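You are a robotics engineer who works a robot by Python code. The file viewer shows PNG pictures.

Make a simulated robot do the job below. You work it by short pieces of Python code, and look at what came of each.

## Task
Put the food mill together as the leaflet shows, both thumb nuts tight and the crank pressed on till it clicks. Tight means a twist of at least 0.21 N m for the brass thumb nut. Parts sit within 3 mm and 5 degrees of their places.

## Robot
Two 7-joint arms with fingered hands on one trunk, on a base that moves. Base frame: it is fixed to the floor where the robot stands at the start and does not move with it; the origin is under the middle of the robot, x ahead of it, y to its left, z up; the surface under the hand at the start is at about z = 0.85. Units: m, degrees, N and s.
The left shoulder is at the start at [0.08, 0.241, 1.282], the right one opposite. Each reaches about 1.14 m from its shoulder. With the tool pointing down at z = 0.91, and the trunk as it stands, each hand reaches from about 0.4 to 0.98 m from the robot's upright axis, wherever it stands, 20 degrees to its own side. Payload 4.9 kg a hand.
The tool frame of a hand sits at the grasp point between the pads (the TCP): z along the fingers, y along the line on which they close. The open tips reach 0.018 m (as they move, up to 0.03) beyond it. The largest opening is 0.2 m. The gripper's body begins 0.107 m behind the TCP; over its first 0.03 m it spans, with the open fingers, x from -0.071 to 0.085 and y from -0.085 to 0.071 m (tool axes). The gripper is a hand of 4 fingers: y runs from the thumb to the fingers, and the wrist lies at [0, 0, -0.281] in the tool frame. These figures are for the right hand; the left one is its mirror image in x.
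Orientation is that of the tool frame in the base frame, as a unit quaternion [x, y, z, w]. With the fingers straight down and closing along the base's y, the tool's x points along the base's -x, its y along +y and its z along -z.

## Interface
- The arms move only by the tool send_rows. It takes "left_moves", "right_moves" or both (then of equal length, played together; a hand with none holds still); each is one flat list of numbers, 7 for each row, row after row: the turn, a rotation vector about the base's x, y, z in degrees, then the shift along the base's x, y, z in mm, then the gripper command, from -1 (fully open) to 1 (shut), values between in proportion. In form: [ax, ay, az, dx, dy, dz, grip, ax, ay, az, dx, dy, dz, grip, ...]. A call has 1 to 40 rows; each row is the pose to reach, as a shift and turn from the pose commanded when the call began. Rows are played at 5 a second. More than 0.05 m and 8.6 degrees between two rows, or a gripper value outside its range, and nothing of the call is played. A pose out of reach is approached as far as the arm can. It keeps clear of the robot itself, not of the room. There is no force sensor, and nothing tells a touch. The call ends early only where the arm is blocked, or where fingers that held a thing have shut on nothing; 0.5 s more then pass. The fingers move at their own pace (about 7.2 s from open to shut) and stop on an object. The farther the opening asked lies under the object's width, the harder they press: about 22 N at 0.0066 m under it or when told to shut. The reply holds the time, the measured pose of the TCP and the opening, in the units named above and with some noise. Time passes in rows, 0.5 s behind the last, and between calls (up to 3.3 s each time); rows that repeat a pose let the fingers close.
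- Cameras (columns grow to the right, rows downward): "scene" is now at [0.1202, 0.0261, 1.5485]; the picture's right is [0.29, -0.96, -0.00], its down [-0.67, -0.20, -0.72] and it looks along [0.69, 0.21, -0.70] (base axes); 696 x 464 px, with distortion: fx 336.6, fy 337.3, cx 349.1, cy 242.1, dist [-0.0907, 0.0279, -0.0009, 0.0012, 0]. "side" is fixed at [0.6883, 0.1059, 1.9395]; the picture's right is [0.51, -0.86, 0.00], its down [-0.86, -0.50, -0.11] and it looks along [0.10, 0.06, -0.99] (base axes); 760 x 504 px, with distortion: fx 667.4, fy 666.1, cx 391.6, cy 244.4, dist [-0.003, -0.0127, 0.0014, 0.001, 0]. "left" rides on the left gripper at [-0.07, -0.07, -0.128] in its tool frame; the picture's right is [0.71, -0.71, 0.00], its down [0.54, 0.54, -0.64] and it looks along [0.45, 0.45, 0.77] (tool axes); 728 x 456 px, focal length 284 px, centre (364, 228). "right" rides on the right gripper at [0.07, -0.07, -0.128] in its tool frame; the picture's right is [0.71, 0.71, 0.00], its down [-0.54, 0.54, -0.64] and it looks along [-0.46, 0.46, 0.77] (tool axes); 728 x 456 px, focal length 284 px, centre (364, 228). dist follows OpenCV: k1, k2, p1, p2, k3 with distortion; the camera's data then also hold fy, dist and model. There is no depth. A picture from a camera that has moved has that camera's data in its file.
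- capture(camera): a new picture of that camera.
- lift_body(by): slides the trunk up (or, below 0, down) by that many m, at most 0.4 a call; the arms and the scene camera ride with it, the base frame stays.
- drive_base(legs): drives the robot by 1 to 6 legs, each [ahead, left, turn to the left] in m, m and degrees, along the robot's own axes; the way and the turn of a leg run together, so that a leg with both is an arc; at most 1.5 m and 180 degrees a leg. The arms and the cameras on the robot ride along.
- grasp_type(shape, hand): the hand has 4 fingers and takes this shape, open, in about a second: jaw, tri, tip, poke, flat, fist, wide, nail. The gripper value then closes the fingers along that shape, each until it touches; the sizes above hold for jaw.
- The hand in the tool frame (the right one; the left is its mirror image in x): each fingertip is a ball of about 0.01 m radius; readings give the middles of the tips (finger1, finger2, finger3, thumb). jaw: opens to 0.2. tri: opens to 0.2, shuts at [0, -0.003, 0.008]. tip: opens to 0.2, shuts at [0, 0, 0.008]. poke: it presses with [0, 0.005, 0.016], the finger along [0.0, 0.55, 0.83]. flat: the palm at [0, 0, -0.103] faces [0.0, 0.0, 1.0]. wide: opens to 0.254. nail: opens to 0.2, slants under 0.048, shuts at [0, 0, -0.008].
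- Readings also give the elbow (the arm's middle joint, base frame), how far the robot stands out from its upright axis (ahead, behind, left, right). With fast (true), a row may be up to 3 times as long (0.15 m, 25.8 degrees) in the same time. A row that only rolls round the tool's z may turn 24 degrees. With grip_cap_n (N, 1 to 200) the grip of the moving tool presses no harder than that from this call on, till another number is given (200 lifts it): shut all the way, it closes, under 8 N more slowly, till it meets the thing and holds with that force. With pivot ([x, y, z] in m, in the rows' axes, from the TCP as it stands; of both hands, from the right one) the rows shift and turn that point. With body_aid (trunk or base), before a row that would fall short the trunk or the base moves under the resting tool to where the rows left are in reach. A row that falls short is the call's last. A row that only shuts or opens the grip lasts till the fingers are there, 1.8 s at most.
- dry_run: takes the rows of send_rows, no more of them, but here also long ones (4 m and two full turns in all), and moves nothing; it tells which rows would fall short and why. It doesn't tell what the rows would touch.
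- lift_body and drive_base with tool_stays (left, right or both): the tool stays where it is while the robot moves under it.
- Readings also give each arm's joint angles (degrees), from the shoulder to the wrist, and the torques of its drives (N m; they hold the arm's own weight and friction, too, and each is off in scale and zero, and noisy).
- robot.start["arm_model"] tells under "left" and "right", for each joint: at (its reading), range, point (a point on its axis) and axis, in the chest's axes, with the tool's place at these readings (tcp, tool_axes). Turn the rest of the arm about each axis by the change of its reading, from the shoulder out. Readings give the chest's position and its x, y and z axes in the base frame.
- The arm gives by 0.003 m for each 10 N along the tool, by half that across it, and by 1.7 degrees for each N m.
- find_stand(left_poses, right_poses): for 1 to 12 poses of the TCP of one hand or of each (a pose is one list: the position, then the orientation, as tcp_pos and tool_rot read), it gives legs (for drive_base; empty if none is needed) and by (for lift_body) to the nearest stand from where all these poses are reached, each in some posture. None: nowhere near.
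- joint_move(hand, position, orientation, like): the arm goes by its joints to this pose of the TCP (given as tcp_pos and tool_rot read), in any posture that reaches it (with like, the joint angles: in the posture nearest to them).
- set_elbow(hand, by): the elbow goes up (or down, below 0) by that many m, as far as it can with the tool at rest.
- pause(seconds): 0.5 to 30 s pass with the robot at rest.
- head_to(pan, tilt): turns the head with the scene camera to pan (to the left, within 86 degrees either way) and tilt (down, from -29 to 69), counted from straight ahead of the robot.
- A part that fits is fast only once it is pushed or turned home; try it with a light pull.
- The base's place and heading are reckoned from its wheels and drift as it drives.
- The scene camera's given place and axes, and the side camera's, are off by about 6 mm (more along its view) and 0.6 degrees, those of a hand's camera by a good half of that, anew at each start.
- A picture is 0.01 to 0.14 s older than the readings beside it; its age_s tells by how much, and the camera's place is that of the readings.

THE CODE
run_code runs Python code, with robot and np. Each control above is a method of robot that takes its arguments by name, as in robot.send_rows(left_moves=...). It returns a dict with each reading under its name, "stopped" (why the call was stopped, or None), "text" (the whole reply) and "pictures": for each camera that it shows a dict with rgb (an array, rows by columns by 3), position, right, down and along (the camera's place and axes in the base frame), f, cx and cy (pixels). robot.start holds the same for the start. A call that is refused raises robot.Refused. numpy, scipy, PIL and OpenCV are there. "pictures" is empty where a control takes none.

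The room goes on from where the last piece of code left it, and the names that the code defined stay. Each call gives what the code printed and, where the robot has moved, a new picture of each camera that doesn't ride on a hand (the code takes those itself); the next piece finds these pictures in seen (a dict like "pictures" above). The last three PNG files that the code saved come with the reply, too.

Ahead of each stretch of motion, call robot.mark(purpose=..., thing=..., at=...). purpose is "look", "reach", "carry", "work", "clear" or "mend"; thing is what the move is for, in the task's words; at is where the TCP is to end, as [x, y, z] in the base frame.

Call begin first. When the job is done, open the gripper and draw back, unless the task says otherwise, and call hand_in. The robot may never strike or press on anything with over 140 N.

Request:
begin()

```text
The code runs in /workdir/runs/start0.
clock: 0.0
left_tcp_pos: [0.6685, 0.4282, 1.1785]
left_tool_rot: [0.0, 1.0, -0.001, -0.001]
left_width: 0.1998
left_shape: jaw
left_fingertips: [[-0.1098, -0.0003, 0.0082], [-0.0001, 0.1108, 0.0077], [0.1106, -0.0004, 0.0076], [-0.0003, -0.1099, 0.0084]]
left_joint angles: [60.1, 88.1, -64.6, 96.1, 90.6, -115.3, 125.7]
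left_joint torques: [4.55, 47.96, 17.13, 3.59, -0.02, -0.06, 0.33]
left_elbow: [0.3358, 0.6107, 1.2853]
right_tcp_pos: [0.6367, -0.1718, 1.2694]
right_tool_rot: [0.0, 1.0, 0.0, -0.001]
right_width: 0.1999
right_shape: jaw
right_fingertips: [[0.1096, -0.0004, 0.008], [0.0006, 0.1089, 0.0083], [-0.1088, -0.0002, 0.0085], [0.0001, -0.1103, 0.0084]]
right_joint angles: [39.7, 98.6, -62.2, 100.1, 104.4, -115.2, -24.3]
right_joint torques: [0.04, 18.93, 20.14, -0.85, -0.2, -0.22, 0.16]
right_elbow: [0.4409, -0.4939, 1.3689]
trunk travel left (down, up): [-0.299, 0.541]
robot x, y, heading: [0.0029, 0.0025, 0.0]
stands out: [0.789, 0.3, 0.698, 0.579]
chest position: [0.0056, 0.0007, 1.2823]
chest axes: [[1.0, 0.0, -0.0048], [0.0, 1.0, -0.0009], [0.0048, 0.0009, 1.0]]
head pan, tilt: [16.6, 44.0]
at 0 s; pictures: scene, side
```

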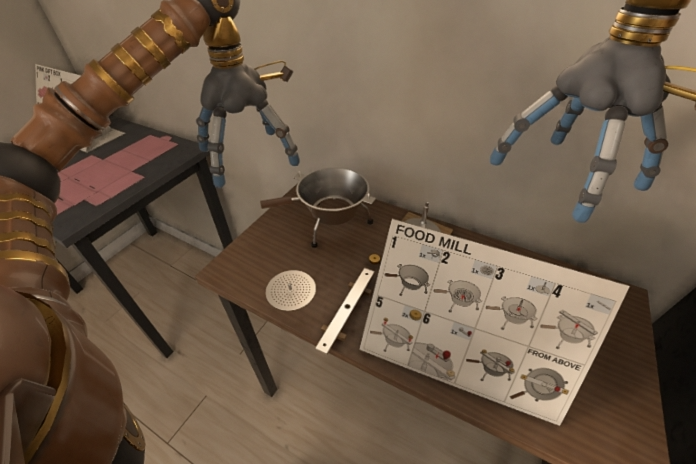

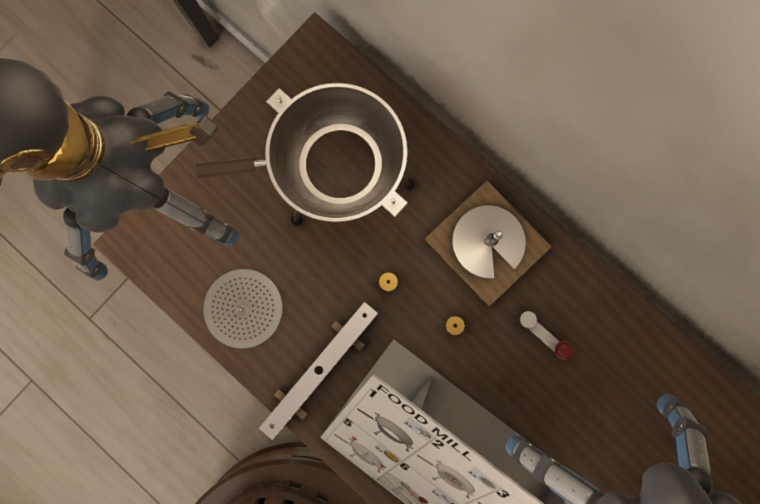

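```python
import numpy as np, cv2
from PIL import Image
print(robot.start.keys())
def save(img,name,crop=None,s=1):
    a=img
    if crop is not None:
        x0,y0,x1,y1=crop; a=a[y0:y1,x0:x1]
    a=cv2.resize(np.ascontiguousarray(a),None,fx=s,fy=s,interpolation=cv2.INTER_CUBIC)
    Image.fromarray(a).save(name)
P={}
for c in ['scene','side','left','right']:
    r=robot.capture(camera=c); P[c]=r['pictures'][c]
    print(c,{k:v for k,v in P[c].items() if k!='rgb'})
save(P['scene']['rgb'],'a.png',(350,200,640,435),5)
save(P['left']['rgb'],'b.png',None,2)
save(P['right']['rgb'],'c.png',None,2)
print(robot.start['arm_model'])
```

```text
dict_keys(['stopped', 'text', 'clock', 'left_tcp_pos', 'left_tool_rot', 'left_width', 'left_shape', 'left_fingertips', 'left_joint angles', 'left_joint torques', 'left_elbow', 'right_tcp_pos', 'right_tool_rot', 'right_width', 'right_shape', 'right_fingertips', 'right_joint angles', 'right_joint torques', 'right_elbow', 'trunk travel left (down, up)', 'robot x, y, heading', 'stands out', 'chest position', 'chest axes', 'head pan, tilt', 'pictures', 'arm_model'])
scene {'position': array([0.1202, 0.0261, 1.5485]), 'right': array([ 2.864e-01, -9.581e-01, -5.000e-04]), 'down': array([-0.6694, -0.1997, -0.7155]), 'along': array([ 0.6855,  0.2053, -0.6986]), 'f': 336.6, 'cx': 349.1, 'cy': 242.1, 'fy': 337.3, 'dist': array([-0.0907,  0.0279, -0.0009,  0.0012,  0.    ]), 'model': 'radial', 'age_s': 0.025}
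side {'position': array([0.6883, 0.1059, 1.9395]), 'right': array([ 0.5059, -0.8626,  0.    ]), 'down': array([-0.8569, -0.5026, -0.1145]), 'along': array([ 0.0988,  0.0579, -0.9934]), 'f': 667.4, 'cx': 391.6, 'cy': 244.4, 'fy': 666.1, 'dist': array([-0.003 , -0.0127,  0.0014,  0.001 ,  0.    ]), 'model': 'radial', 'age_s': 0.041}
left {'position': array([0.7393, 0.3588, 1.3067]), 'right': array([-7.076e-01, -7.066e-01,  7.000e-04]), 'down': array([-0.5407,  0.5421,  0.6433]), 'along': array([-0.4549,  0.4549, -0.7656]), 'f': 284.4, 'cx': 364.0, 'cy': 228.0, 'age_s': 0.037}
right {'position': array([ 0.5669, -0.2418,  1.3986]), 'right': array([-7.081e-01,  7.061e-01,  2.000e-04]), 'down': array([0.5415, 0.5427, 0.642 ]), 'along': array([ 0.4532,  0.4547, -0.7667]), 'f': 284.4, 'cx': 364.0, 'cy': 228.0, 'age_s': 0.022}
{'left': {'at': [60.1, 88.09, -64.58, 96.1, 90.64, -115.3, 125.68], 'range': [[-107.0, 107.0], [-66.0, 124.0], [-147.0, 147.0], [2.0, 147.0], [-164.0, 164.0], [-115.0, 115.0], [-172.0, 172.0]], 'point': [[0.0733, 0.2397, 0.111], [0.0738, 0.2398, 0.0007], [0.1407, 0.3561, -0.0033], [0.3293, 0.6092, 0.0051], [0.4498, 0.5732, 0.063], [0.6549, 0.425, 0.1846], [0.6555, 0.4251, 0.1146]], 'axis': [[-0.0048, -0.0009, 1.0], [0.8669, -0.4984, 0.0038], [-0.4983, -0.8665, 0.0301], [0.3614, -0.2392, -0.9012], [-0.7306, 0.5278, -0.4331], [-0.5833, -0.8123, -0.006], [-0.0086, -0.0011, 1.0]], 'slides': [False, False, False, False, False, False, False], 'tcp': [0.6573, 0.4253, -0.0961], 'tool_axes': [[-1.0, 0.0, -0.0086], [0.0, 1.0, 0.0011], [0.0086, 0.0011, -1.0]]}, 'right': {'at': [39.72, 98.64, -62.24, 100.09, 104.41, -115.21, -24.28], 'range': [[-107.0, 107.0], [-66.0, 124.0], [-147.0, 147.0], [2.0, 147.0], [-164.0, 164.0], [-115.0, 115.0], [-172.0, 172.0]], 'point': [[0.0733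, -0.2422, 0.1106], [0.0738, -0.2421, 0.0003], [0.1757, -0.3268, 0.0209], [0.4346, -0.4947, 0.0881], [0.518, -0.4062, 0.1544], [0.6214, -0.1748, 0.275], [0.622, -0.1748, 0.205]], 'axis': [[0.0048, 0.0009, -1.0], [-0.6391, -0.7692, -0.0038], [0.7597, -0.6319, 0.1534], [-0.4041, -0.2741, 0.8727], [0.3684, 0.8245, 0.4296], [0.9115, -0.4113, 0.0077], [0.0087, 0.0005, -1.0]], 'slides': [False, False, False, False, False, False, False], 'tcp': [0.6238, -0.1747, -0.0057], 'tool_axes': [[-1.0, 0.0, -0.0087], [0.0, 1.0, 0.0005], [0.0087, 0.0005, -1.0]]}}
at 0 s; pictures: a.png, b.png, c.png
```

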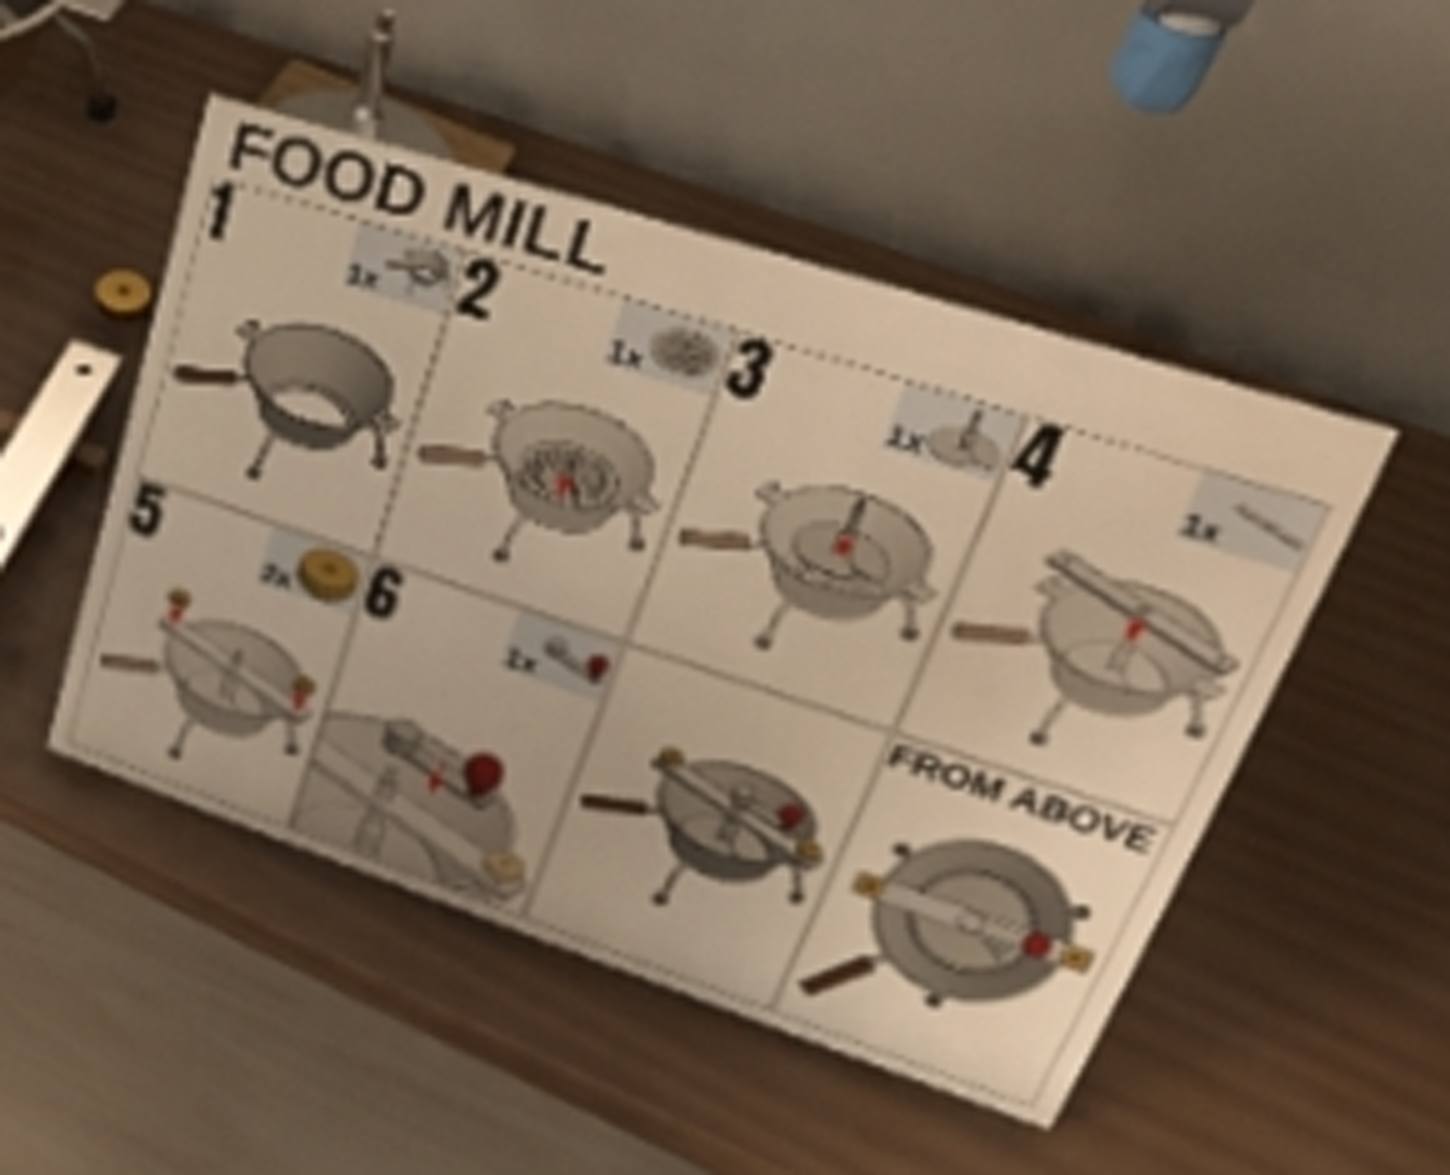

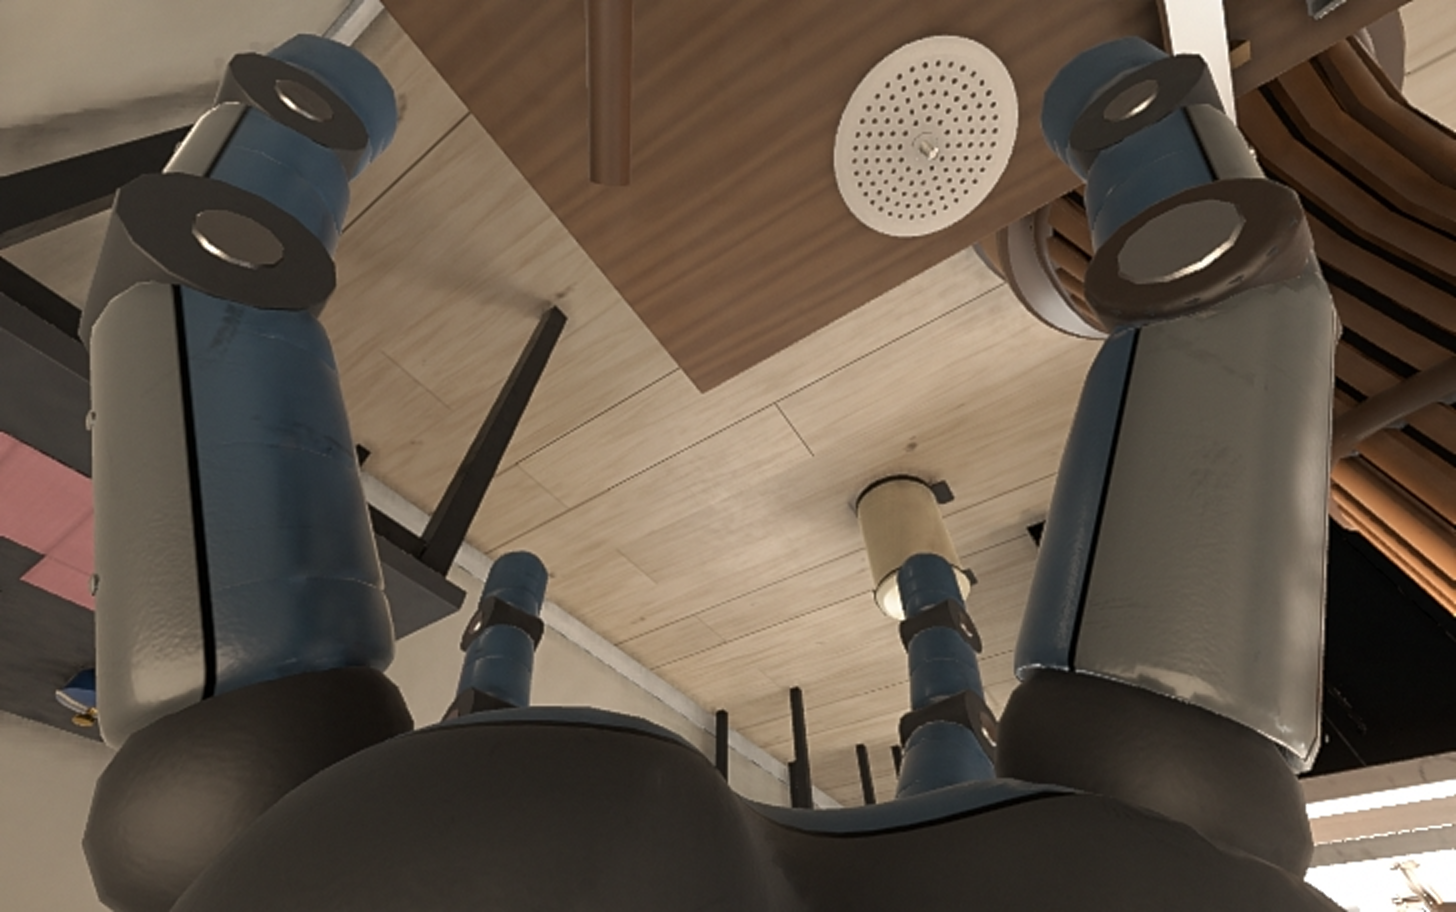

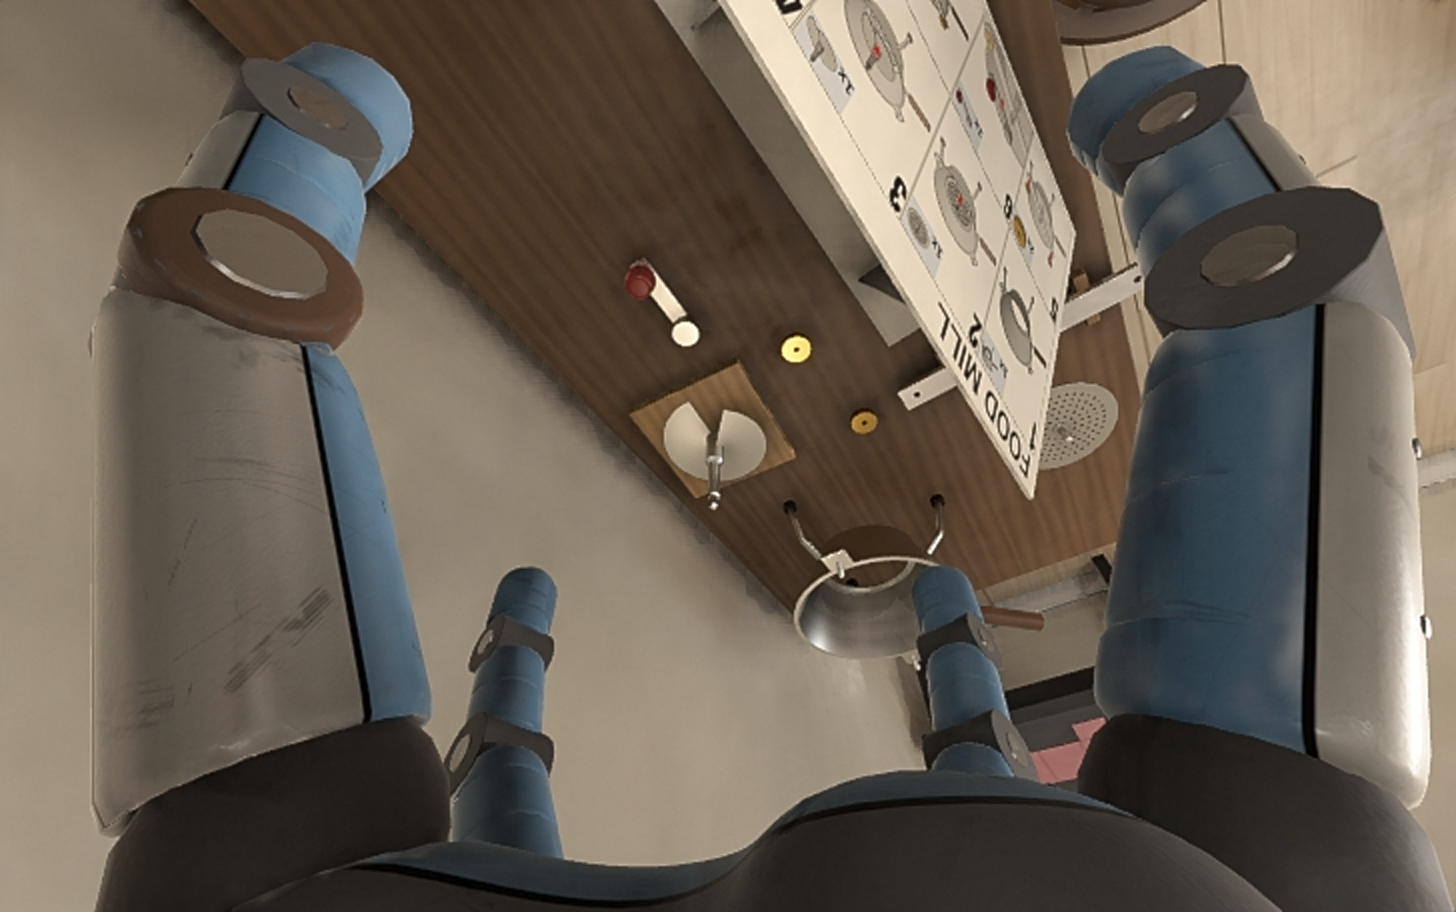

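```python
def cap(c,n=6):
    ps=[robot.capture(camera=c)['pictures'][c] for _ in range(n)]
    p=dict(ps[0]); p['rgb']=np.clip(np.mean([q['rgb'].astype(float) for q in ps],0)+.5,0,255).astype(np.uint8)
    for k in ['position','right','down','along']: p[k]=np.mean([q[k] for q in ps],0)
    return p
P0={c:cap(c,8) for c in ['scene','side','left','right']}
save(P0['side']['rgb'],'a.png',(180,60,440,260),6)
save(P0['side']['rgb'],'b.png',(360,160,600,380),6)
save(P0['scene']['rgb'],'c.png',(240,150,470,370),6)
print(robot.capture(camera='side')['text'])
```

```text
taken
at 0 s; pictures: a.png, b.png, c.png
```

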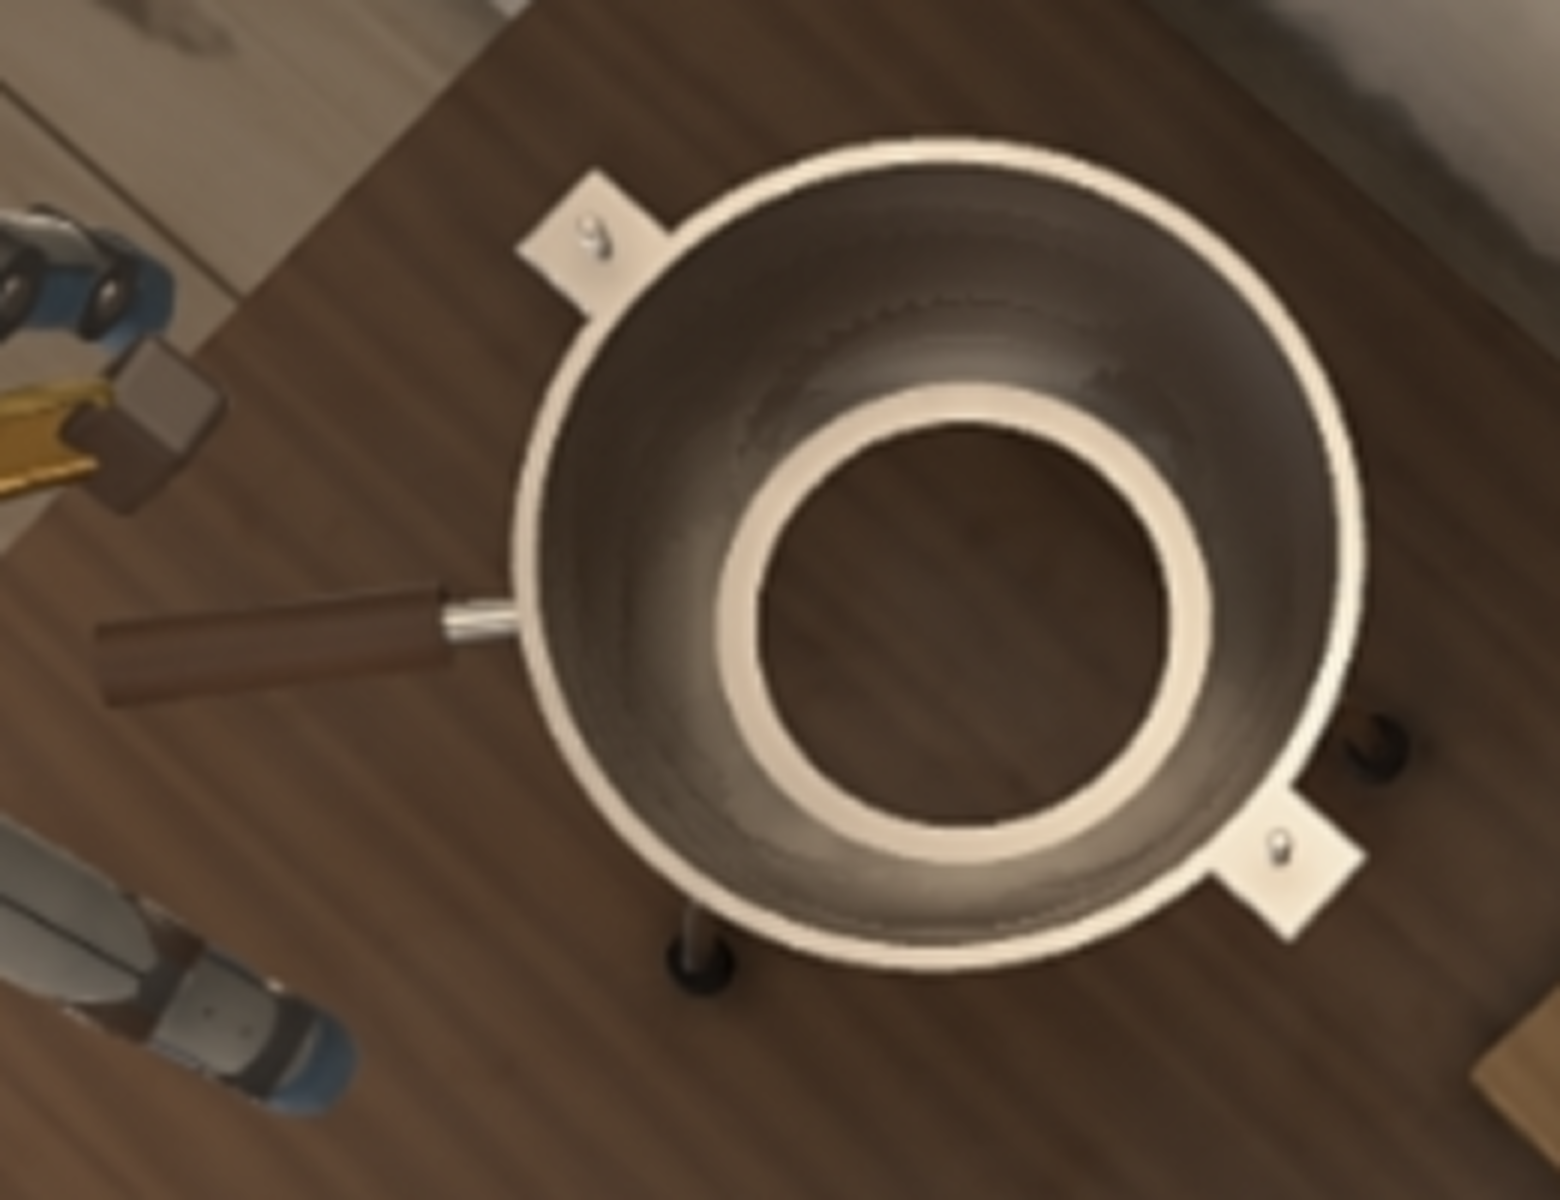

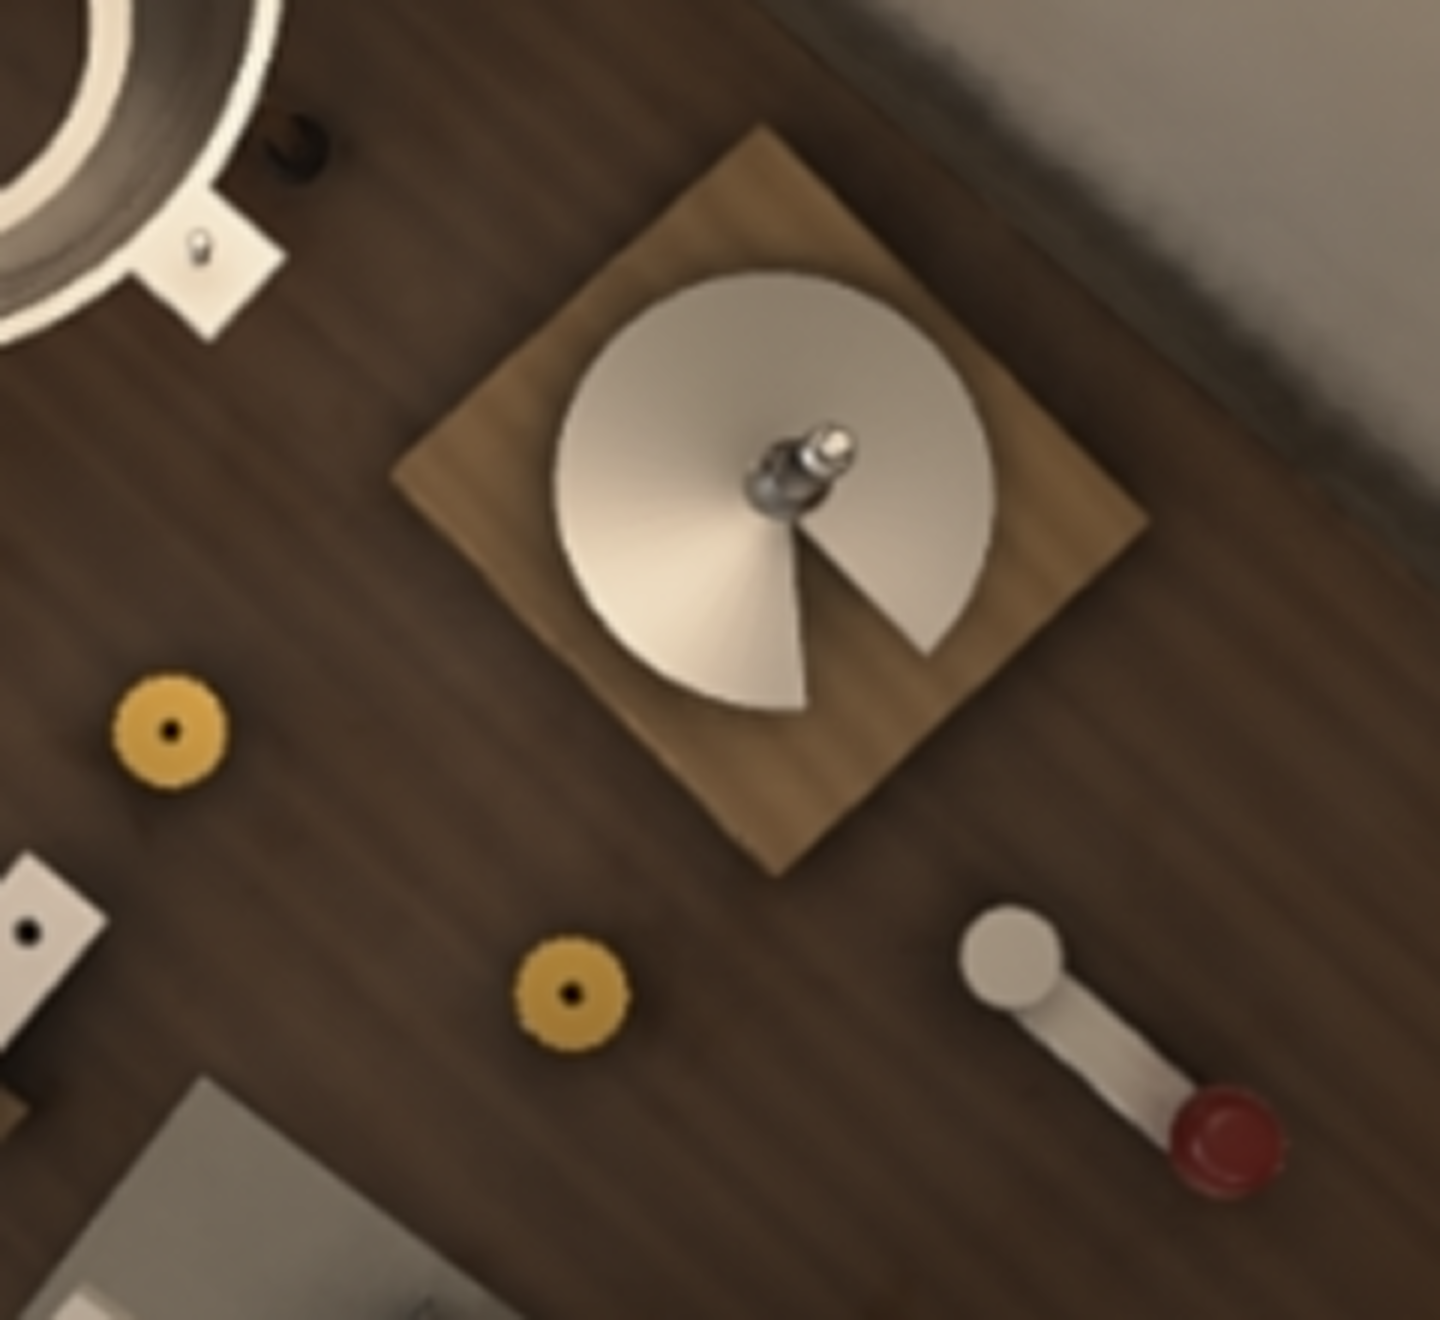

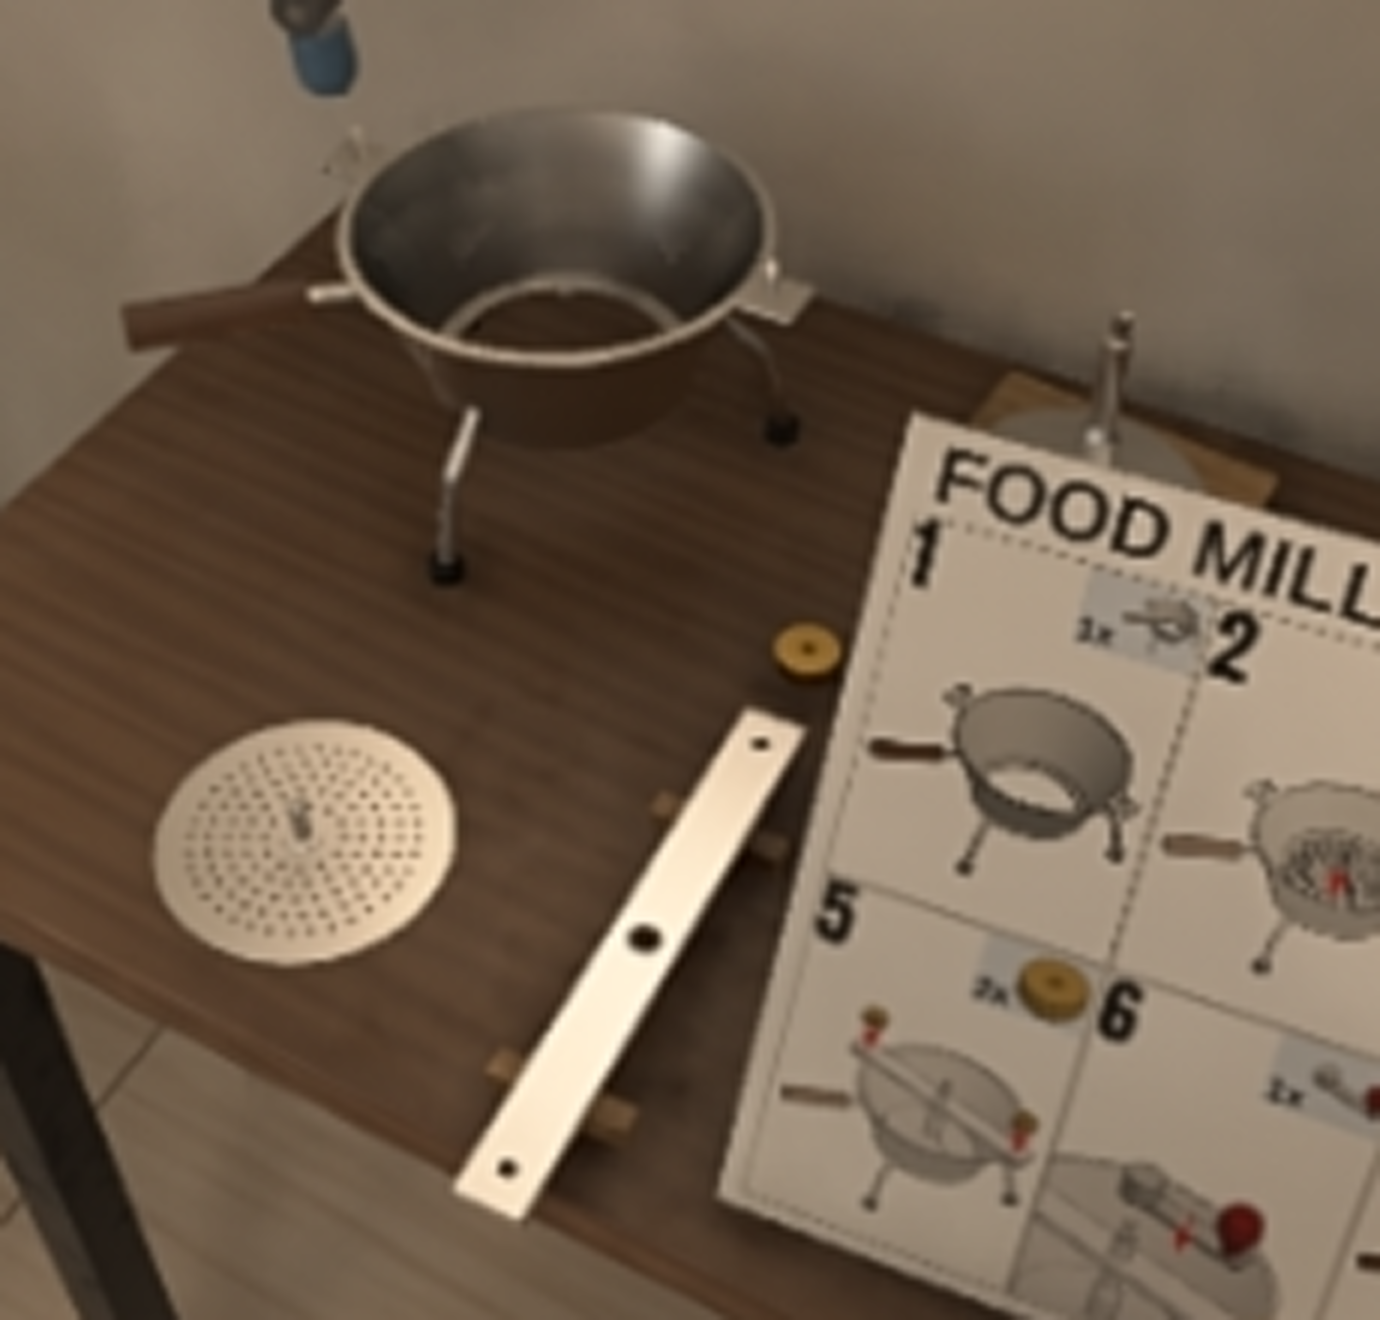

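```python
from scipy.spatial.transform import Rotation as Rot
from scipy.optimize import least_squares
def camR(p):
    M=np.array([p['right'],p['down'],p['along']]).T
    U,_,V=np.linalg.svd(M); return U@V
def K(p): return np.array([[p['f'],0,p['cx']],[0,p.get('fy',p['f']),p['cy']],[0,0,1.]])
def D(p): return np.array(p.get('dist',np.zeros(5)),float)
def ray(p,uv):
    n=cv2.undistortPoints(np.array([[uv]],float),K(p),D(p))[0,0]
    d=camR(p)@np.array([n[0],n[1],1]); return d/np.linalg.norm(d)
def proj(p,X):
    X=np.atleast_2d(np.array(X,float)); Xc=(X-p['position'])@camR(p)
    uv,_=cv2.projectPoints(Xc,np.zeros(3),np.zeros(3),K(p),D(p)); return uv[:,0].squeeze()
def onz(p,uv,z):
    d=ray(p,uv); return p['position']+d*(z-p['position'][2])/d[2]
def tri(obs):
    A=np.zeros((3,3));b=np.zeros(3)
    for p,uv in obs:
        d=ray(p,uv);M=np.eye(3)-np.outer(d,d);A+=M;b+=M@p['position']
    X=np.linalg.solve(A,b)
    return X,[np.round(proj(p,X)-uv,1).tolist() for p,uv in obs]
def uz(x,y,crop,s): return (crop[0]+(x+.5)/s-.5,crop[1]+(y+.5)/s-.5)
np.set_printoptions(precision=4,suppress=True)
save(P0['right']['rgb'],'a.png',(295,115,455,270),9)
save(P0['right']['rgb'],'b.png',(380,230,530,345),9)
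save(P0['left']['rgb'],'c.png',(400,5,530,130),9)
```

```text
at 0 s; pictures: a.png, b.png, c.png
```

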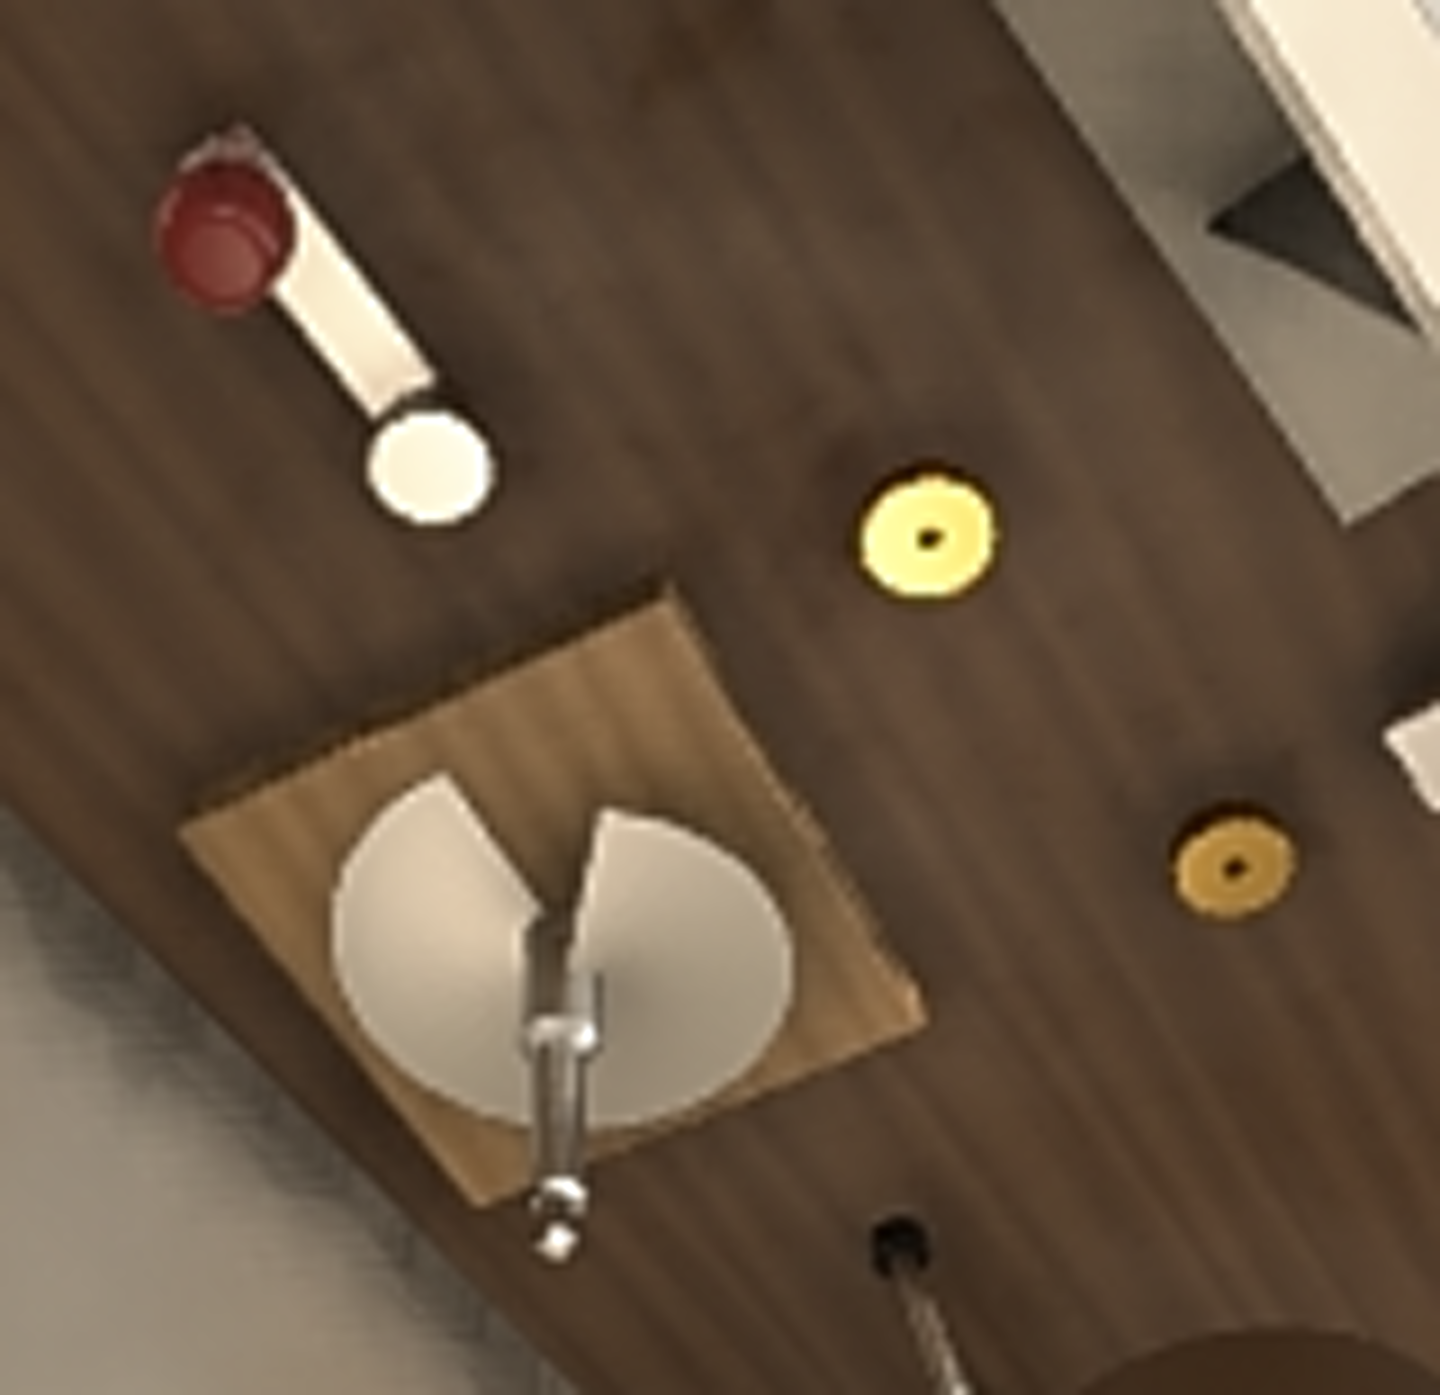

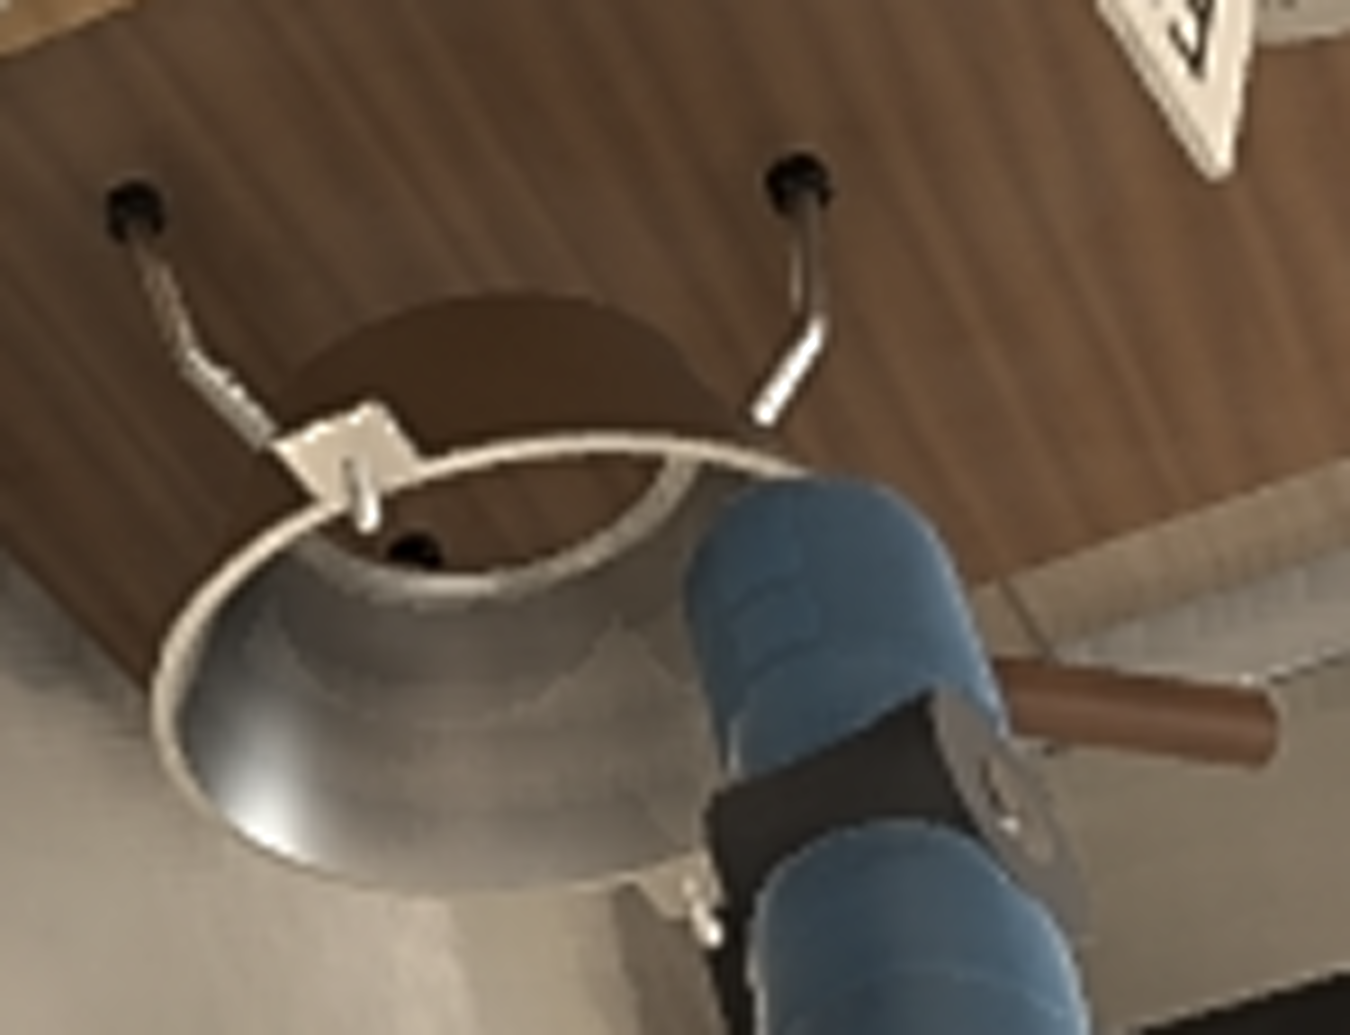

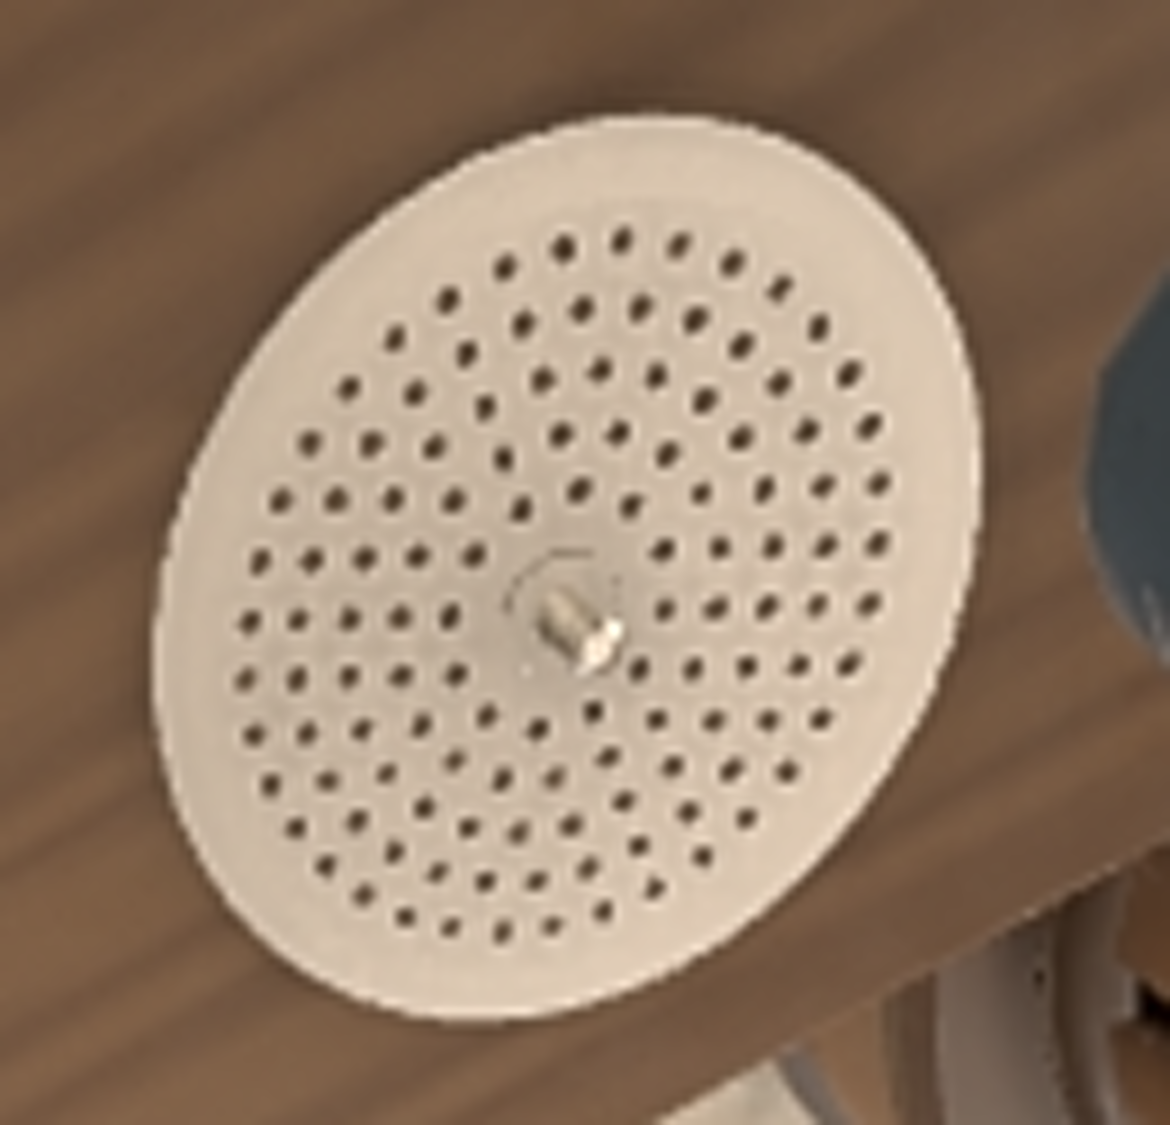

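```python
save(P0['side']['rgb'],'a.png',(190,255,400,450),7)
save(P0['scene']['rgb'],'b.png',(360,290,590,430),7)
save(P0['side']['rgb'],'c.png',(310,330,560,504),6)
```

```text
at 0 s; pictures: a.png, b.png, c.png
```

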